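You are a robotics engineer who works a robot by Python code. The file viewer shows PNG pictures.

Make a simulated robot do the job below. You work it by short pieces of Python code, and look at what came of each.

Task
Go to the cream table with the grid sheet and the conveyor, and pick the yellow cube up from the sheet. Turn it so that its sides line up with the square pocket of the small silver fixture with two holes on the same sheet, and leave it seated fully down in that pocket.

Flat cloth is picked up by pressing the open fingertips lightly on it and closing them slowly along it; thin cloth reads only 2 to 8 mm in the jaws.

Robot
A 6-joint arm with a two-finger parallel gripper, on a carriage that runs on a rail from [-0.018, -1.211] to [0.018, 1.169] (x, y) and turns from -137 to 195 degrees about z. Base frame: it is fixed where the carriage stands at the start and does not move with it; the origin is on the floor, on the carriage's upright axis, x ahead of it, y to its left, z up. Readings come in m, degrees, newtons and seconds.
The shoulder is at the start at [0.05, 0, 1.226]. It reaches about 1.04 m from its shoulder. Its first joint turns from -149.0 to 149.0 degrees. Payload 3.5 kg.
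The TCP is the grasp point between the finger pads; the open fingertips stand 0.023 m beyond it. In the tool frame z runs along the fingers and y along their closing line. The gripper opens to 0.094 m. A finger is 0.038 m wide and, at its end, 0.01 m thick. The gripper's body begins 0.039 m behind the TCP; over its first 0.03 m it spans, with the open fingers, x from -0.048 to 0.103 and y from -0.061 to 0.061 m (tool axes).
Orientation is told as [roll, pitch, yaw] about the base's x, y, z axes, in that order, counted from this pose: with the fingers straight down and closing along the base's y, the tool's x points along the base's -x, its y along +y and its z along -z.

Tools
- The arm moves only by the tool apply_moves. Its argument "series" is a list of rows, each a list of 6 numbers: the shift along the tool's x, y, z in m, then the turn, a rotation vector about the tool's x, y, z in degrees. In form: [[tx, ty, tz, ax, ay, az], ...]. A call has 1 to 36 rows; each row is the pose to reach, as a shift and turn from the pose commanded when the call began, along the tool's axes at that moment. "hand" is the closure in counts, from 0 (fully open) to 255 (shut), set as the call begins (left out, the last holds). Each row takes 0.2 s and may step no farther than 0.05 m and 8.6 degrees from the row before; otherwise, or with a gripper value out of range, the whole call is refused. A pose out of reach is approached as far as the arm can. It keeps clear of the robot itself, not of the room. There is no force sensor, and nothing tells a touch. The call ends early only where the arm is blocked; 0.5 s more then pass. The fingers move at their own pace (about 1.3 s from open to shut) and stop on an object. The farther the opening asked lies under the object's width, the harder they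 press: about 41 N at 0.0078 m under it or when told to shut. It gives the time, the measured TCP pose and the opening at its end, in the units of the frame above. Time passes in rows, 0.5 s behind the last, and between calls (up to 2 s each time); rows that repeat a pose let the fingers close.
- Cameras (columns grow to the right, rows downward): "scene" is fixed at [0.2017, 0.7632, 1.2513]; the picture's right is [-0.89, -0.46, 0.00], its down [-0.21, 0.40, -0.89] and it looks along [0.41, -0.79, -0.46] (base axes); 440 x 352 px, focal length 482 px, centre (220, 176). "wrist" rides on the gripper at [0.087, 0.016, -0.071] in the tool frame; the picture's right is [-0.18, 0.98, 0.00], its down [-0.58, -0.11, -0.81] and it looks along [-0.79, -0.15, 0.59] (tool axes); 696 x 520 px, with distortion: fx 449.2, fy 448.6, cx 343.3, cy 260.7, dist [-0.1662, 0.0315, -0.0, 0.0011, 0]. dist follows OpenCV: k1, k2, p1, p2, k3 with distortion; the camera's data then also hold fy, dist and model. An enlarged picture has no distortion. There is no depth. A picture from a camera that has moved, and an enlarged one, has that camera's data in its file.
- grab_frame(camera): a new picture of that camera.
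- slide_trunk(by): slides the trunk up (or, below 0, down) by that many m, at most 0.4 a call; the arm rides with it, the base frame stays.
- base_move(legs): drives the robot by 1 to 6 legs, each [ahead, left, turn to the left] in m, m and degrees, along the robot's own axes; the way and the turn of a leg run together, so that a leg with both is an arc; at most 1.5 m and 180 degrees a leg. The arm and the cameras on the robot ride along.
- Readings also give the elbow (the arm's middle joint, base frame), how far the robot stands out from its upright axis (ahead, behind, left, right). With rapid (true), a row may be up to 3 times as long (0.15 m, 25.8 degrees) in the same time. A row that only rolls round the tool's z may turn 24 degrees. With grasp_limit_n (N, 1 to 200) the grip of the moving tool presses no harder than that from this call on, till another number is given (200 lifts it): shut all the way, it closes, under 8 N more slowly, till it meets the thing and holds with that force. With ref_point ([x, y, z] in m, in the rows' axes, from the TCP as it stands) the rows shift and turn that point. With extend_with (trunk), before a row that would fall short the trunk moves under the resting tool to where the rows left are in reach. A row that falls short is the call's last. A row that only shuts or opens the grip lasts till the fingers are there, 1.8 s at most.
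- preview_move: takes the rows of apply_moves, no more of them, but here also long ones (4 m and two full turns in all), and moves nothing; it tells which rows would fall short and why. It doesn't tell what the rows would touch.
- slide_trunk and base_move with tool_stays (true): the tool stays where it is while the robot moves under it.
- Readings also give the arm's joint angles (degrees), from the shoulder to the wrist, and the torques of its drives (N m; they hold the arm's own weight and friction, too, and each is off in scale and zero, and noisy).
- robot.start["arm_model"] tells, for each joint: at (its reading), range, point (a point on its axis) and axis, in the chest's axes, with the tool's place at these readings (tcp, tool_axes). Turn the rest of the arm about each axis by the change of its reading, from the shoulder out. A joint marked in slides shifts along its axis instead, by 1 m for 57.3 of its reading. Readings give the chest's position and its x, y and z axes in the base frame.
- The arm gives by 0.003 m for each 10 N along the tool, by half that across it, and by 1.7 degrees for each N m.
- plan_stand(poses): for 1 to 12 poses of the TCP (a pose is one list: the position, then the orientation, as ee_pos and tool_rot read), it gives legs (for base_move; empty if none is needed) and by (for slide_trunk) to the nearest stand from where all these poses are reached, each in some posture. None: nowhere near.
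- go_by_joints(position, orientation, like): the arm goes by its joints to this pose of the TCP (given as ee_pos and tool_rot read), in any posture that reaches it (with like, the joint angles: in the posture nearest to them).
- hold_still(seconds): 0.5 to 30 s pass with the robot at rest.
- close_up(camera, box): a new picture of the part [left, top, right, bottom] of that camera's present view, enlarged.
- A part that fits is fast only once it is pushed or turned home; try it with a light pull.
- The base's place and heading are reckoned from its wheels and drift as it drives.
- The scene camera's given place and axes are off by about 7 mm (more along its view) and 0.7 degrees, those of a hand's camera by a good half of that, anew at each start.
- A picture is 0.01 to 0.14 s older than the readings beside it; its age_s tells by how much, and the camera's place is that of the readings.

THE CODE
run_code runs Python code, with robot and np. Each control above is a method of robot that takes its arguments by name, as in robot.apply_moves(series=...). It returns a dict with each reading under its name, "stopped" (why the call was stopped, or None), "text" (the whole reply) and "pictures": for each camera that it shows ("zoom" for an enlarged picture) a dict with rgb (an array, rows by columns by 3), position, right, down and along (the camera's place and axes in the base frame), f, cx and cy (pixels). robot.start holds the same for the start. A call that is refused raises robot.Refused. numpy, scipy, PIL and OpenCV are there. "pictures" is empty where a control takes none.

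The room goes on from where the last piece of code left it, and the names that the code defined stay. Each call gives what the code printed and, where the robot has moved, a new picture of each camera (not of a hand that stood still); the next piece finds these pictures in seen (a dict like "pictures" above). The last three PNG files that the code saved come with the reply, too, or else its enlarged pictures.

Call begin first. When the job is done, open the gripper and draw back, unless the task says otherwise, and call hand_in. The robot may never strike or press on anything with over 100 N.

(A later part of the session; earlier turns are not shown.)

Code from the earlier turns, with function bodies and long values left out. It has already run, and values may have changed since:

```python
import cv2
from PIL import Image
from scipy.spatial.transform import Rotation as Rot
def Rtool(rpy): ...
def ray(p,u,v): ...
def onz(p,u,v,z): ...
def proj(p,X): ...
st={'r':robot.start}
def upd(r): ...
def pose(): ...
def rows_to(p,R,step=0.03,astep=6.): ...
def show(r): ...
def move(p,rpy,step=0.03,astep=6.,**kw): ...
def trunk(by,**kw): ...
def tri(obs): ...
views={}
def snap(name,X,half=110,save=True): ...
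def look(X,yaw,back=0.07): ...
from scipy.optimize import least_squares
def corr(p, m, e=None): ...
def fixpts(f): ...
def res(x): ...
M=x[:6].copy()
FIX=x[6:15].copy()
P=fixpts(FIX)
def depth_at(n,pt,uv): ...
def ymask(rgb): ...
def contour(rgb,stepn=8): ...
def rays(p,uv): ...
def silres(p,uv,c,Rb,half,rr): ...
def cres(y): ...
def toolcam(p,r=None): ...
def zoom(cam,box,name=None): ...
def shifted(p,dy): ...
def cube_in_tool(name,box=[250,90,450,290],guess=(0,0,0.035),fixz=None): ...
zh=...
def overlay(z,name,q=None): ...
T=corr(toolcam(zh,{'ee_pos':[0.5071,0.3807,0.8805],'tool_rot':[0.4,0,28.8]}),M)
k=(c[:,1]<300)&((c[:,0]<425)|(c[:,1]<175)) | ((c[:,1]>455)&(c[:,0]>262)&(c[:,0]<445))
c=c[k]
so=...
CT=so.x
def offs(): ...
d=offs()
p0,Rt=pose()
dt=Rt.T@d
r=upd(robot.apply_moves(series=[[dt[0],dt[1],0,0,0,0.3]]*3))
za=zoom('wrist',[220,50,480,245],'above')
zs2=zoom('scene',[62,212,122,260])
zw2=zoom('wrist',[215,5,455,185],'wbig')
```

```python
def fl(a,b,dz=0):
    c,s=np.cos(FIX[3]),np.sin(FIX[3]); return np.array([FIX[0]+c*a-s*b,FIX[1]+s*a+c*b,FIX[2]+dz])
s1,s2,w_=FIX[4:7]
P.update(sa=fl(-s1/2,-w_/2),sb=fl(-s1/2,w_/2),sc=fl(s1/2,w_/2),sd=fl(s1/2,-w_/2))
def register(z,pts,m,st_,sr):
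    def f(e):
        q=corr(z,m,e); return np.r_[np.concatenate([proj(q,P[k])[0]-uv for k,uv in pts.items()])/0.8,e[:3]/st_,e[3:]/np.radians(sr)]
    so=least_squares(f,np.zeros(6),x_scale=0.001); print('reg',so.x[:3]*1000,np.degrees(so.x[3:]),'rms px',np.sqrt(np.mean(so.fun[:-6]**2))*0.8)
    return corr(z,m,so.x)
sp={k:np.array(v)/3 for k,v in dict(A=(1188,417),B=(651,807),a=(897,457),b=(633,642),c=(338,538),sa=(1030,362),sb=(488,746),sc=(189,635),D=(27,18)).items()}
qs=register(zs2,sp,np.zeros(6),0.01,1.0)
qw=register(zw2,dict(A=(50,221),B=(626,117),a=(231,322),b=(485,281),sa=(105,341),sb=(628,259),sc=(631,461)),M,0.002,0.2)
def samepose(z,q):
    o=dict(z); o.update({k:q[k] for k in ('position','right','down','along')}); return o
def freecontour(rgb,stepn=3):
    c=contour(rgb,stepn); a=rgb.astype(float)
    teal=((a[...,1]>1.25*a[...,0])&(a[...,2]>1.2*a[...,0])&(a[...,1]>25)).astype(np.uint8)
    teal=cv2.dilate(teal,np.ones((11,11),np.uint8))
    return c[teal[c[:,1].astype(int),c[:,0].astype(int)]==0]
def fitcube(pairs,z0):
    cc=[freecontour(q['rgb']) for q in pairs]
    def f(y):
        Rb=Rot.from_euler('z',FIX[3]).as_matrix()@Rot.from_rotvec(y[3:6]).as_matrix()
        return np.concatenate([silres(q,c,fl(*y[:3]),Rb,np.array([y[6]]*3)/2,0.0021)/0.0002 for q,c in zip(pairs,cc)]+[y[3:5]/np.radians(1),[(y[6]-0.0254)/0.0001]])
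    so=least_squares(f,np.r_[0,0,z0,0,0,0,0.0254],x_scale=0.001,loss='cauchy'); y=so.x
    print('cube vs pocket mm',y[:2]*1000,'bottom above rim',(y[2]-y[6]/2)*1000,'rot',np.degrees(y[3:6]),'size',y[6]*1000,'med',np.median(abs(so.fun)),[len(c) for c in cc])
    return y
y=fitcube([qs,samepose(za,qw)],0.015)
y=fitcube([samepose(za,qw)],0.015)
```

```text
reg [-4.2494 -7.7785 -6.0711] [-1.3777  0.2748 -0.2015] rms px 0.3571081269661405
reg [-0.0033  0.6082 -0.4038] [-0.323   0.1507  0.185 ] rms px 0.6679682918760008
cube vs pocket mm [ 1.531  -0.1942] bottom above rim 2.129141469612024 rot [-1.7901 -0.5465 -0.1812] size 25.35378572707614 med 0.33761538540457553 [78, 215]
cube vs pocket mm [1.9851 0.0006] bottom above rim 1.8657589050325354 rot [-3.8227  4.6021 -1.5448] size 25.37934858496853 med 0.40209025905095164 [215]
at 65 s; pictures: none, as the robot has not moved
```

```python
refw=zw2; refpts=dict(A=(50,221),B=(626,117),a=(231,322),b=(485,281),sa=(105,341),sb=(628,259))
def track(z,keys=None):
    out={}; g0=cv2.cvtColor(refw['rgb'],cv2.COLOR_RGB2GRAY); g1=cv2.cvtColor(z['rgb'],cv2.COLOR_RGB2GRAY)
    for k,(u,v) in refpts.items():
        if keys and k not in keys: continue
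        pu,pv=proj(corr(z,M),P[k])[0].astype(int); h=14; R=40
        x0,y0=max(pu-R,0),max(pv-R,0)
        m=cv2.matchTemplate(g1[y0:pv+R,x0:pu+R],g0[v-h:v+h,u-h:u+h],cv2.TM_CCOEFF_NORMED); _,mx,_,l=cv2.minMaxLoc(m)
        if mx>0.7: out[k]=(x0+l[0]+h,y0+l[1]+h)
    return out
def measure(z0,keys=None):
    zw=zoom('wrist',[215,5,455,185],'wbig'); zc=zoom('wrist',[220,50,480,245]); zs=zoom('scene',[62,212,122,260])
    Image.fromarray(zs['rgb']).resize((880,704),Image.BICUBIC).save('sbig.png')
    t=track(zw,keys); print(t)
    q=register(zw,t,M,0.002,0.2)
    return fitcube([samepose(zs,qs),samepose(zc,q)],z0)
r=upd(robot.apply_moves(series=[[0.0014,0.0001,0,0,0,0]]*3)); show(r)
y=measure(0.015)
```

```text
{'t': 66.0, 'ee_pos': [0.6936, 0.2526, 0.846], 'tool_rot': [-0.1, 0.2, -1.1], 'gripper_width': 0.0251, 'joint angles': [-21.4, 0.0, 8.3, 8.3, -0.1, -90.2, 22.6], 'joint torques': [-0.22, -0.04, 0.4, 0.25, 0.04, -0.01, -0.01], 'chest position': [0.0003, -0.0002, 1.0179], 'stopped': None}
{'A': (np.int64(54), np.int64(236)), 'B': (np.int64(624), np.int64(134)), 'a': (np.int64(233), np.int64(335)), 'b': (np.int64(484), np.int64(295)), 'sa': (np.int64(108), np.int64(353)), 'sb': (np.int64(626), np.int64(273))}
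reg [ 0.1776 -0.7845 -1.2499] [-0.2348  0.0071  0.1657] rms px 0.777594330332485
cube vs pocket mm [-0.2044  0.0499] bottom above rim 2.232003468765946 rot [-1.675  -0.4511 -0.1763] size 25.351712379132856 med 0.31089244674380134 [79, 225]
at 66 s; pictures: scene, wrist, wbig.png, sbig.png
```

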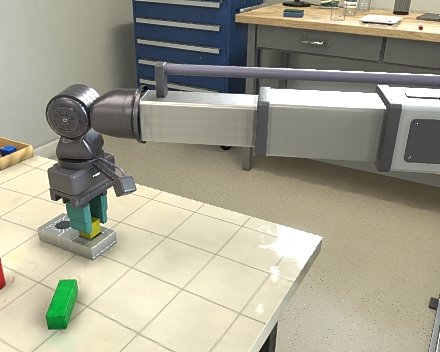

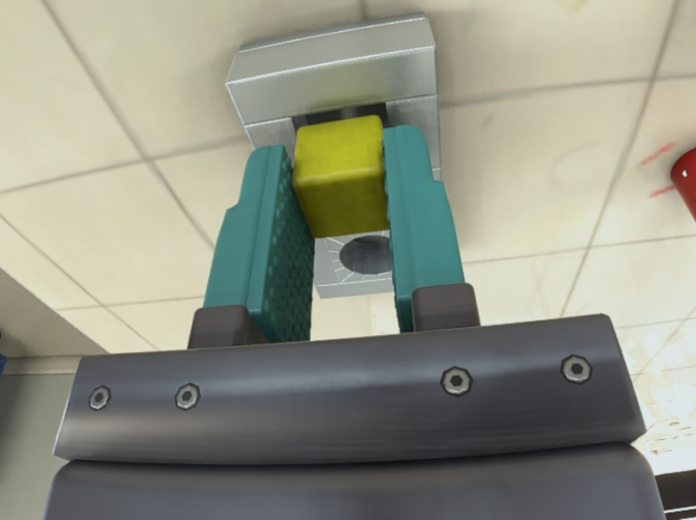

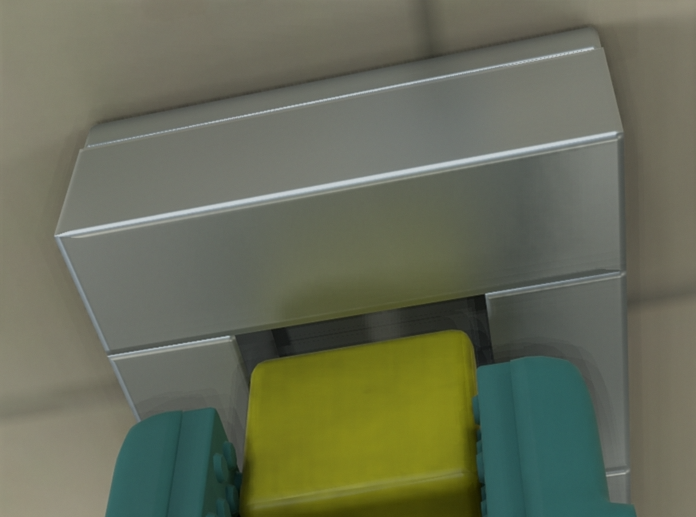

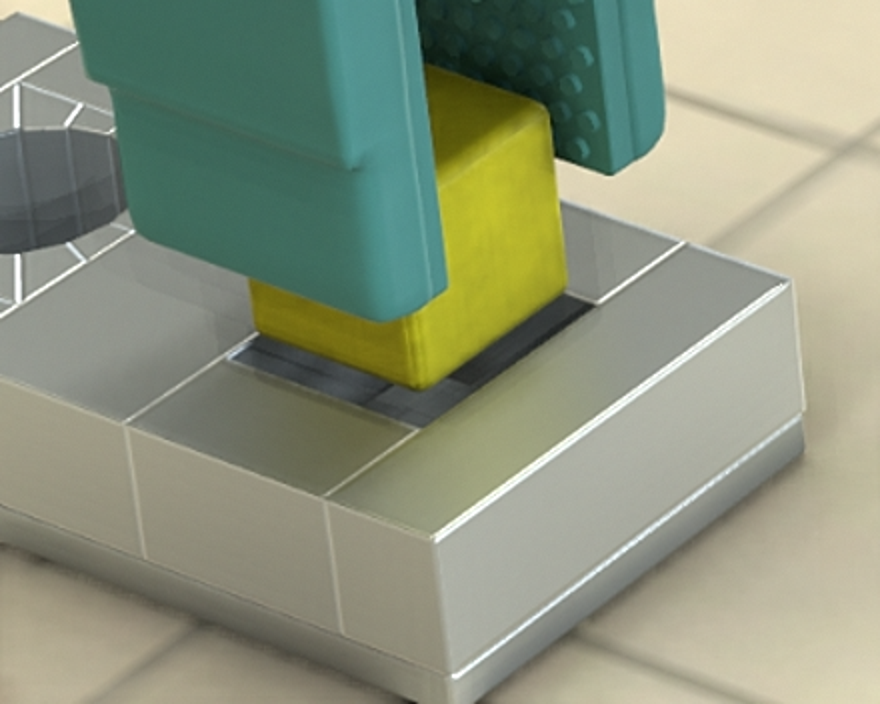

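```python
trunk(-0.008)
zw=zoom('wrist',[220,50,480,245],'w1'); zs=zoom('scene',[62,212,122,260])
Image.fromarray(zs['rgb']).resize((880,704),Image.BICUBIC).save('sbig.png')
print('cube mask change in hand px',int((ymask(zw['rgb'])!=ymask(za['rgb']))[250:].sum()))
```

```text
{'t': 66.6, 'ee_pos': [0.6943, 0.2512, 0.8379], 'tool_rot': [-0.1, 0.2, -1.1], 'gripper_width': 0.0251, 'joint angles': [-21.4, 0.0, 8.3, 8.3, -0.1, -90.2, 22.6], 'joint torques': [0.0, -0.06, -0.16, -0.24, 0.01, 0.01, -0.01], 'chest position': [0.0002, -0.0003, 1.01], 'stopped': None}
cube mask change in hand px 354
at 67 s; pictures: scene, wrist, w1.png, sbig.png
```

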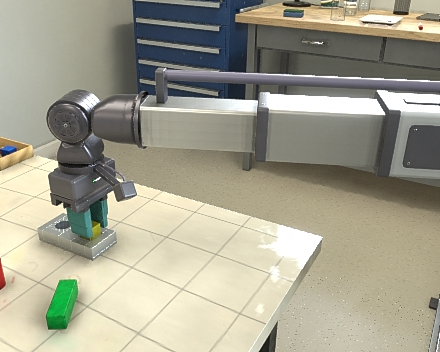

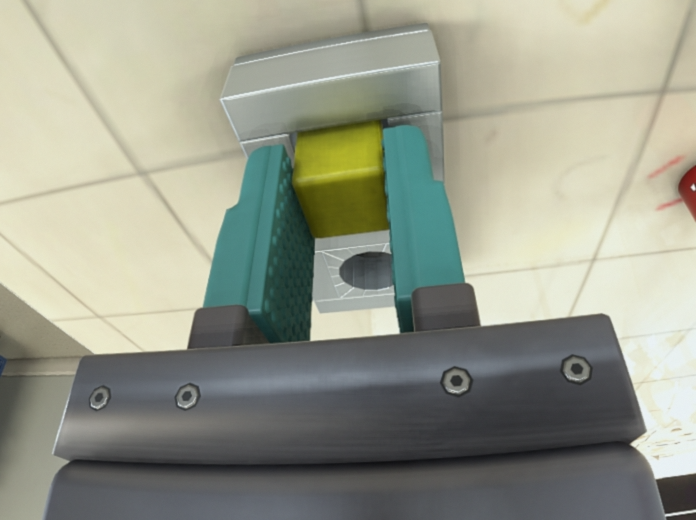

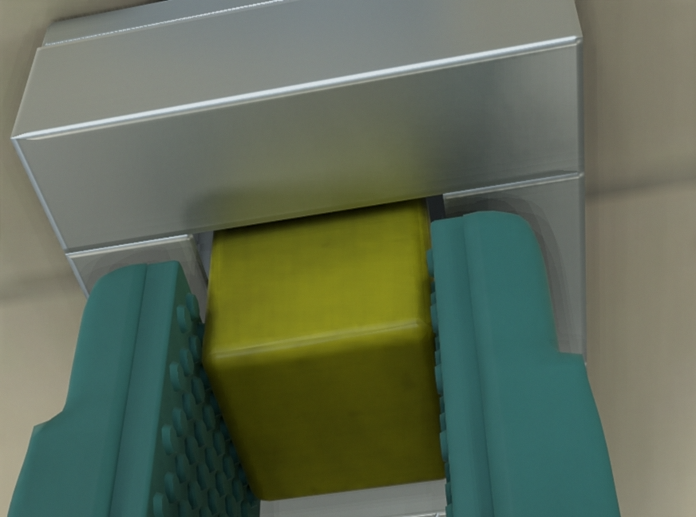

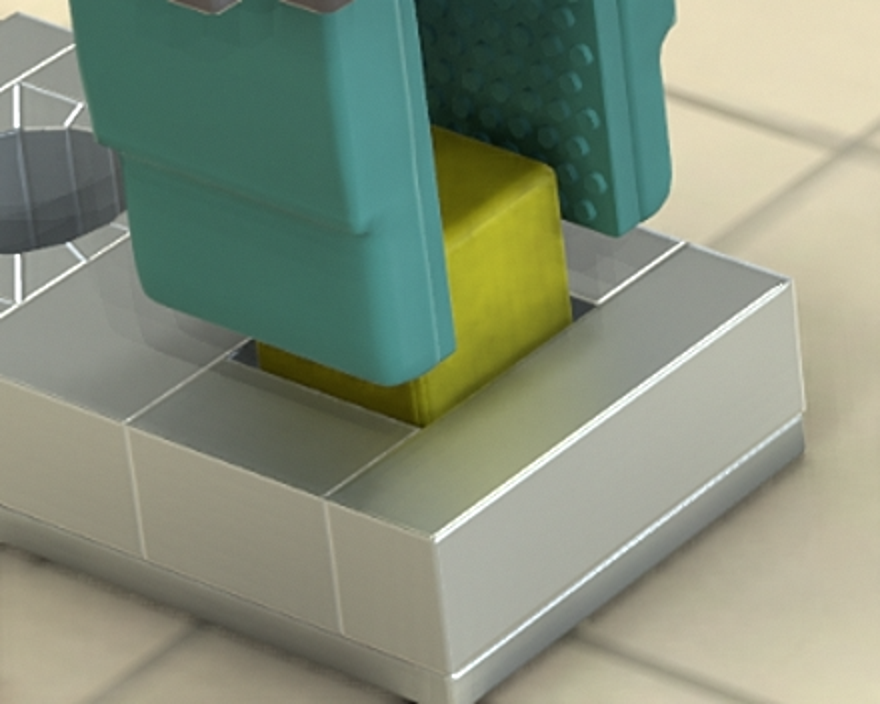

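```python
trunk(-0.010)
zw=zoom('wrist',[220,50,480,245],'w1'); zs=zoom('scene',[62,212,122,260])
Image.fromarray(zs['rgb']).resize((880,704),Image.BICUBIC).save('sbig.png')
```

```text
{'t': 67.3, 'ee_pos': [0.6936, 0.2506, 0.8271], 'tool_rot': [-0.1, 0.2, -1.1], 'gripper_width': 0.0251, 'joint angles': [-21.4, 0.0, 8.3, 8.3, -0.1, -90.2, 22.6], 'joint torques': [-0.18, -0.02, -0.02, -0.09, 0.01, -0.02, -0.01], 'chest position': [-0.0005, -0.0005, 0.9982], 'stopped': None}
at 67 s; pictures: scene, wrist, w1.png, sbig.png
```

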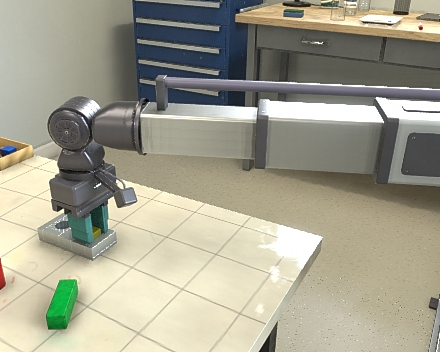

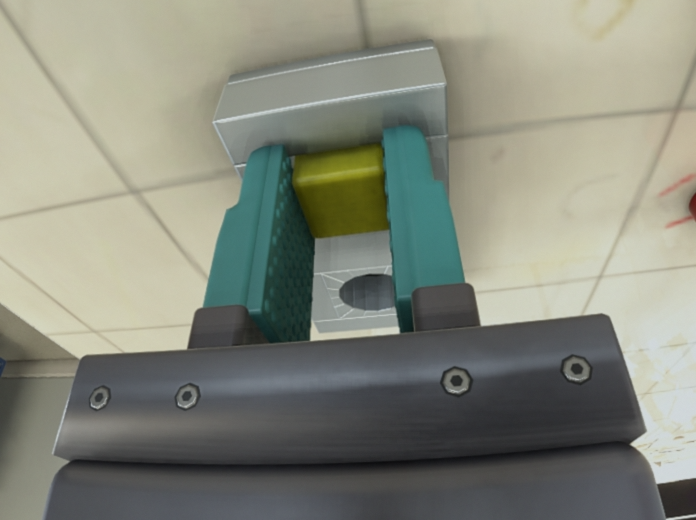

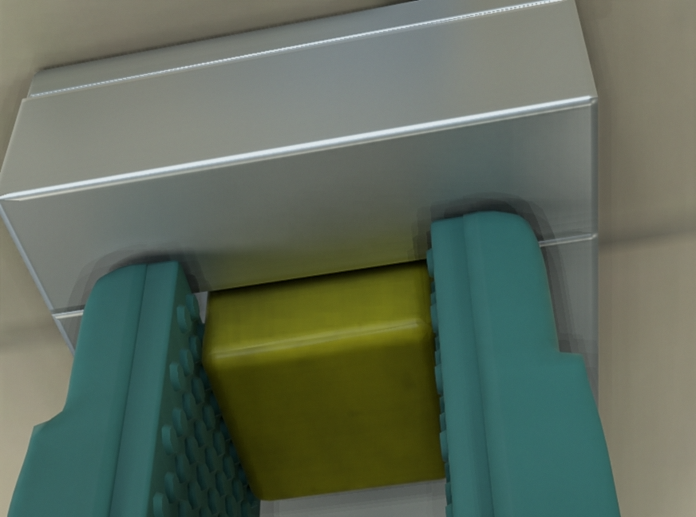

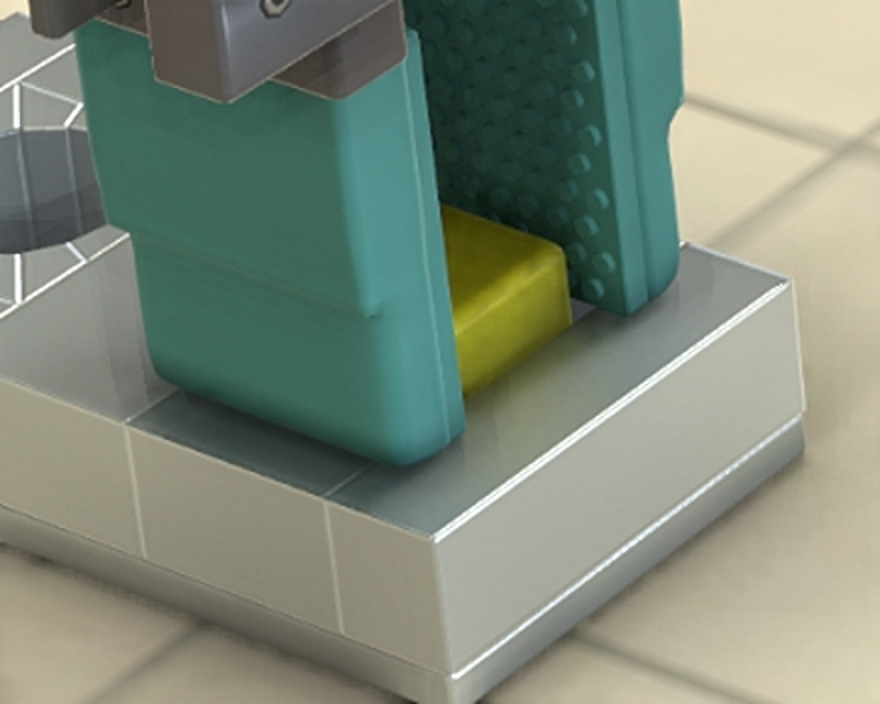

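```python
r=upd(robot.apply_moves(series=[[0]*6]*6,hand=140)); show(r)
zw=zoom('wrist',[220,50,480,245],'w1')
trunk(0.05)
r=upd(robot.apply_moves(series=[[0]*6]*5,hand=0))
move([0.655,0.251,st['r']['ee_pos'][2]],[0,0,10])
snap('e0',np.array([0.705,0.251,0.80]),140)
zs=zoom('scene',[62,212,122,260]); zsE=zs
Image.fromarray(zs['rgb']).resize((880,704),Image.BICUBIC).save('sbig.png')
```

```text
{'t': 69.1, 'ee_pos': [0.6935, 0.2505, 0.8276], 'tool_rot': [-0.1, 0.2, -1.1], 'gripper_width': 0.0422, 'joint angles': [-21.4, 0.0, 8.3, 8.3, -0.1, -90.2, 22.6], 'joint torques': [0.05, -0.04, -0.04, 0.16, 0.01, -0.02, -0.02], 'chest position': [-0.0005, -0.0005, 0.9987], 'stopped': None}
{'t': 70.3, 'ee_pos': [0.694, 0.2508, 0.8772], 'tool_rot': [-0.1, 0.2, -1.1], 'gripper_width': 0.0422, 'joint angles': [-21.4, 0.0, 8.3, 8.3, -0.1, -90.2, 22.6], 'joint torques': [-0.06, -0.04, -0.18, 0.22, 0.02, -0.02, -0.01], 'chest position': [-0.0002, -0.0005, 1.0492], 'stopped': None}
{'t': 73.1, 'ee_pos': [0.6549, 0.25, 0.8778], 'tool_rot': [0.0, -0.2, 10.2], 'gripper_width': 0.0934, 'joint angles': [-22.5, 0.0, 7.3, 7.3, -0.1, -89.8, 12.4], 'joint torques': [0.37, -0.06, 0.08, 0.07, 0.07, -0.09, 0.04], 'chest position': [0.0006, -0.0009, 1.0508], 'stopped': None}
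e0 (517, 696, 3) {'position': array([0.5664, 0.2508, 0.9486]), 'right': array([0.0083, 1.    , 0.0008]), 'down': array([ 0.5874, -0.0055,  0.8092]), 'along': array([ 0.8092, -0.0062, -0.5875]), 'f': 1059.0, 'cx': 341.7, 'cy': 475.4, 'age_s': 0.039}
at 73 s; pictures: scene, wrist, w1.png, e0.png, sbig.png
```

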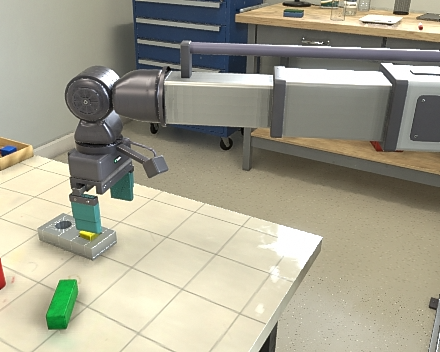

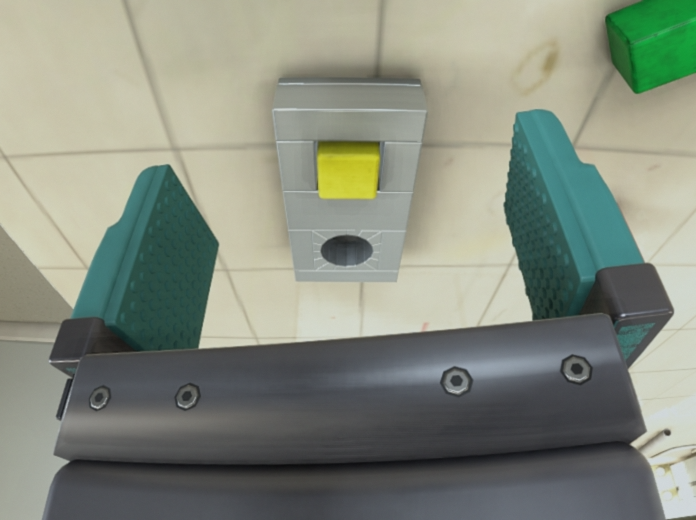

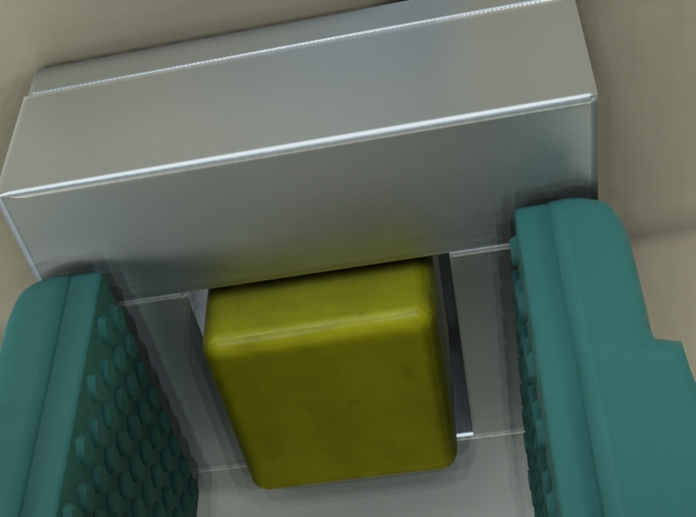

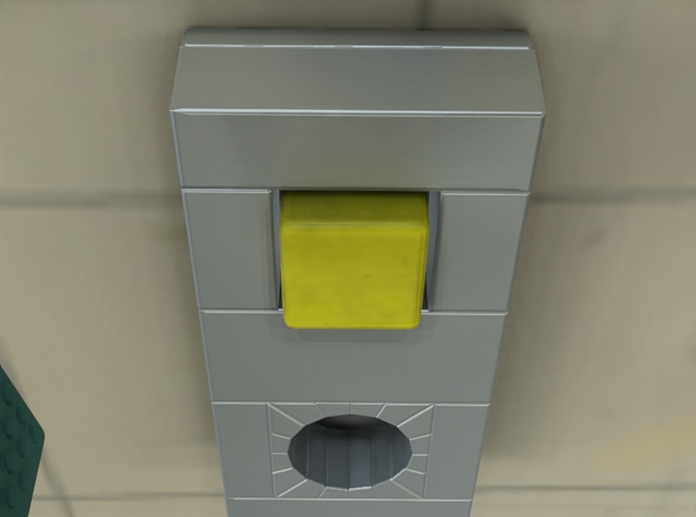

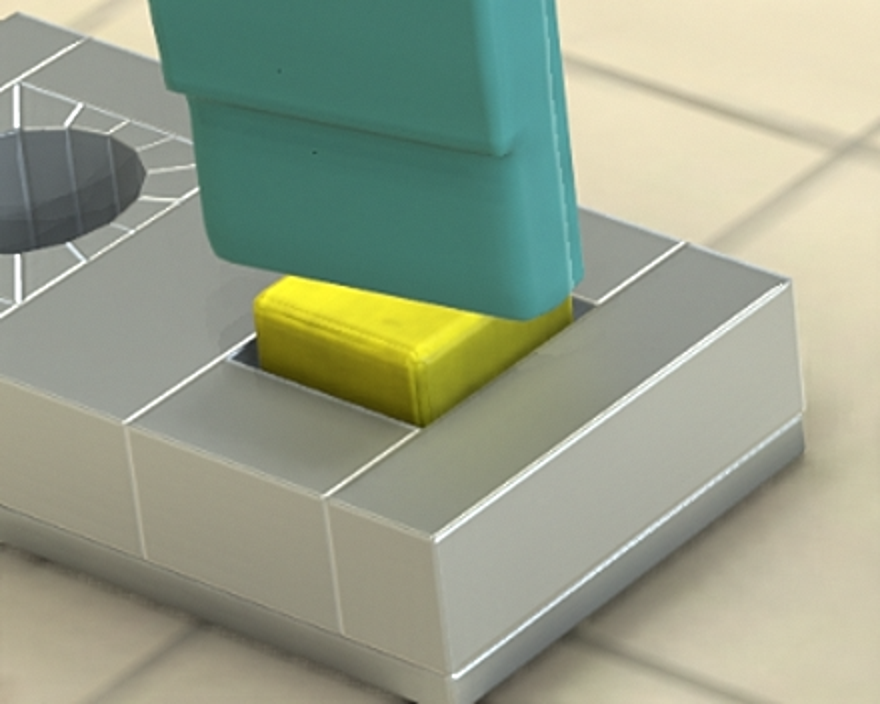

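```python
trunk(0.15)
move([0.58,0.15,st['r']['ee_pos'][2]],[0,0,10])
zs=zoom('scene',[62,212,122,260])
Image.fromarray(zs['rgb']).resize((880,704),Image.BICUBIC).save('sbig.png')
qe=register(views['e0']['z'],dict(A=(170,110),B=(545.5,114),sa=(180,187),sb=(530,191),sc=(508,313),sd=(198,309),c=(428,312),b=(440,190),a=(272,188)),M,0.002,0.2)
_fc=freecontour
def freecontour(rgb,stepn=3):
    c=contour(rgb,stepn)
    if rgb.shape[1]==696: return c[c[:,1]>198]
    # scene: drop the edges made by the pocket's rim
    keep=np.ones(len(c),bool)
    for k1,k2 in (('c','b'),('b','a')):
        p1,p2=proj(qs,P[k1])[0],proj(qs,P[k2])[0]; t=(p2-p1)/np.linalg.norm(p2-p1)
        keep&=np.abs((c-p1)@np.array([-t[1],t[0]]))>4
    return c[keep]
y=fitcube([samepose(zs,qs),qe],-0.005)
print('pocket depth measured earlier: 17.3 to 17.5 mm')
```

```text
{'t': 75.4, 'ee_pos': [0.6548, 0.2507, 1.0293], 'tool_rot': [0.0, -0.3, 10.0], 'gripper_width': 0.0934, 'joint angles': [-22.5, 0.0, 7.3, 7.3, -0.1, -89.8, 12.5], 'joint torques': [-0.06, -0.04, -0.02, -0.09, 0.02, 0.0, -0.01], 'chest position': [0.0002, 0.0007, 1.2011], 'stopped': None}
{'t': 76.8, 'ee_pos': [0.58, 0.1499, 1.0282], 'tool_rot': [0.0, -0.3, 10.0], 'gripper_width': 0.0934, 'joint angles': [-15.8, 0.0, 4.3, 4.3, 0.0, -89.8, 5.7], 'joint torques': [-0.42, -0.05, -0.41, -0.32, -0.07, -0.1, 0.03], 'chest position': [0.0004, 0.0008, 1.2011], 'stopped': None}
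reg [ 0.8532 -0.6328  0.392 ] [-0.1335  0.2418  0.1211] rms px 0.6880178364586513
cube vs pocket mm [-0.1062 -0.1983] bottom above rim -17.666734772283892 rot [-0.0093 -0.4039  0.0022] size 25.404194423158163 med 0.23607833379355142 [71, 128]
pocket depth measured earlier: 17.3 to 17.5 mm
at 77 s; pictures: scene, wrist, sbig.png
```

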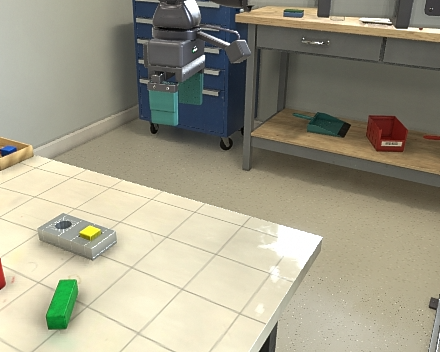

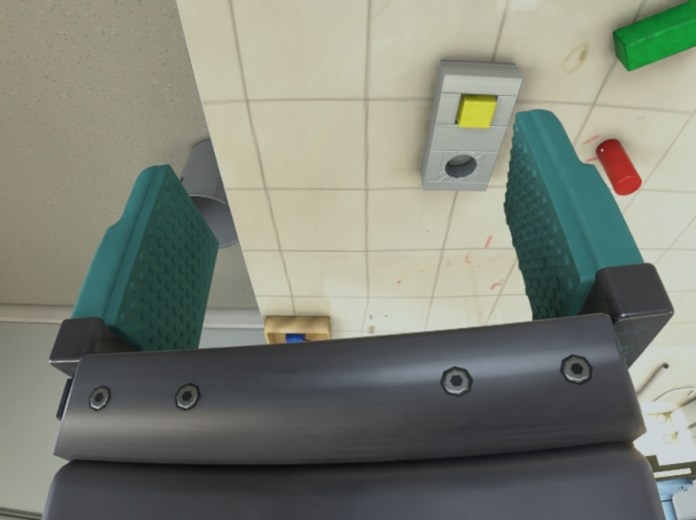

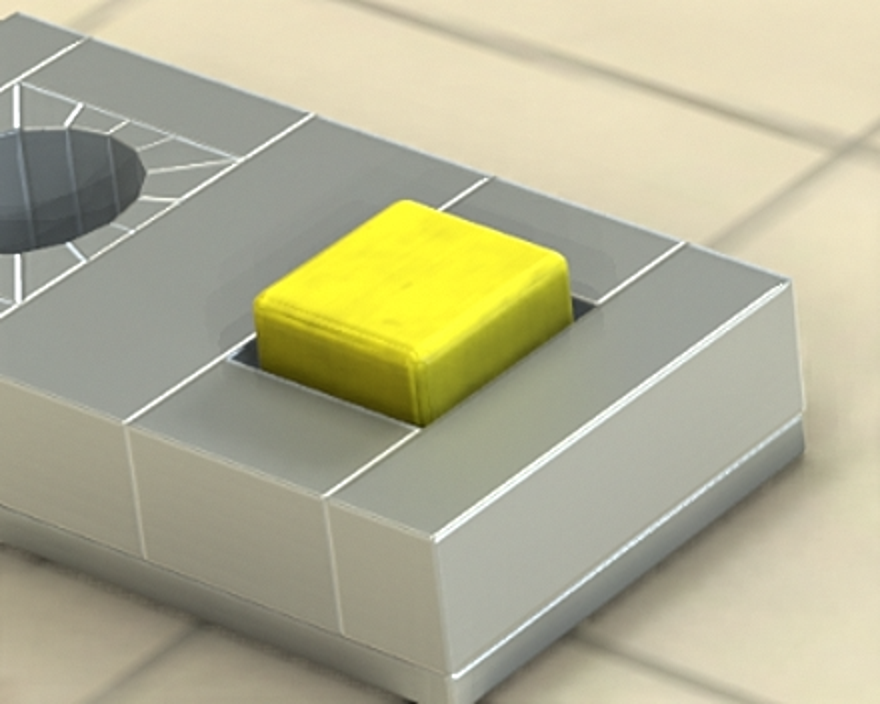

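Request:
hand_in()

```text
Handed in.
```

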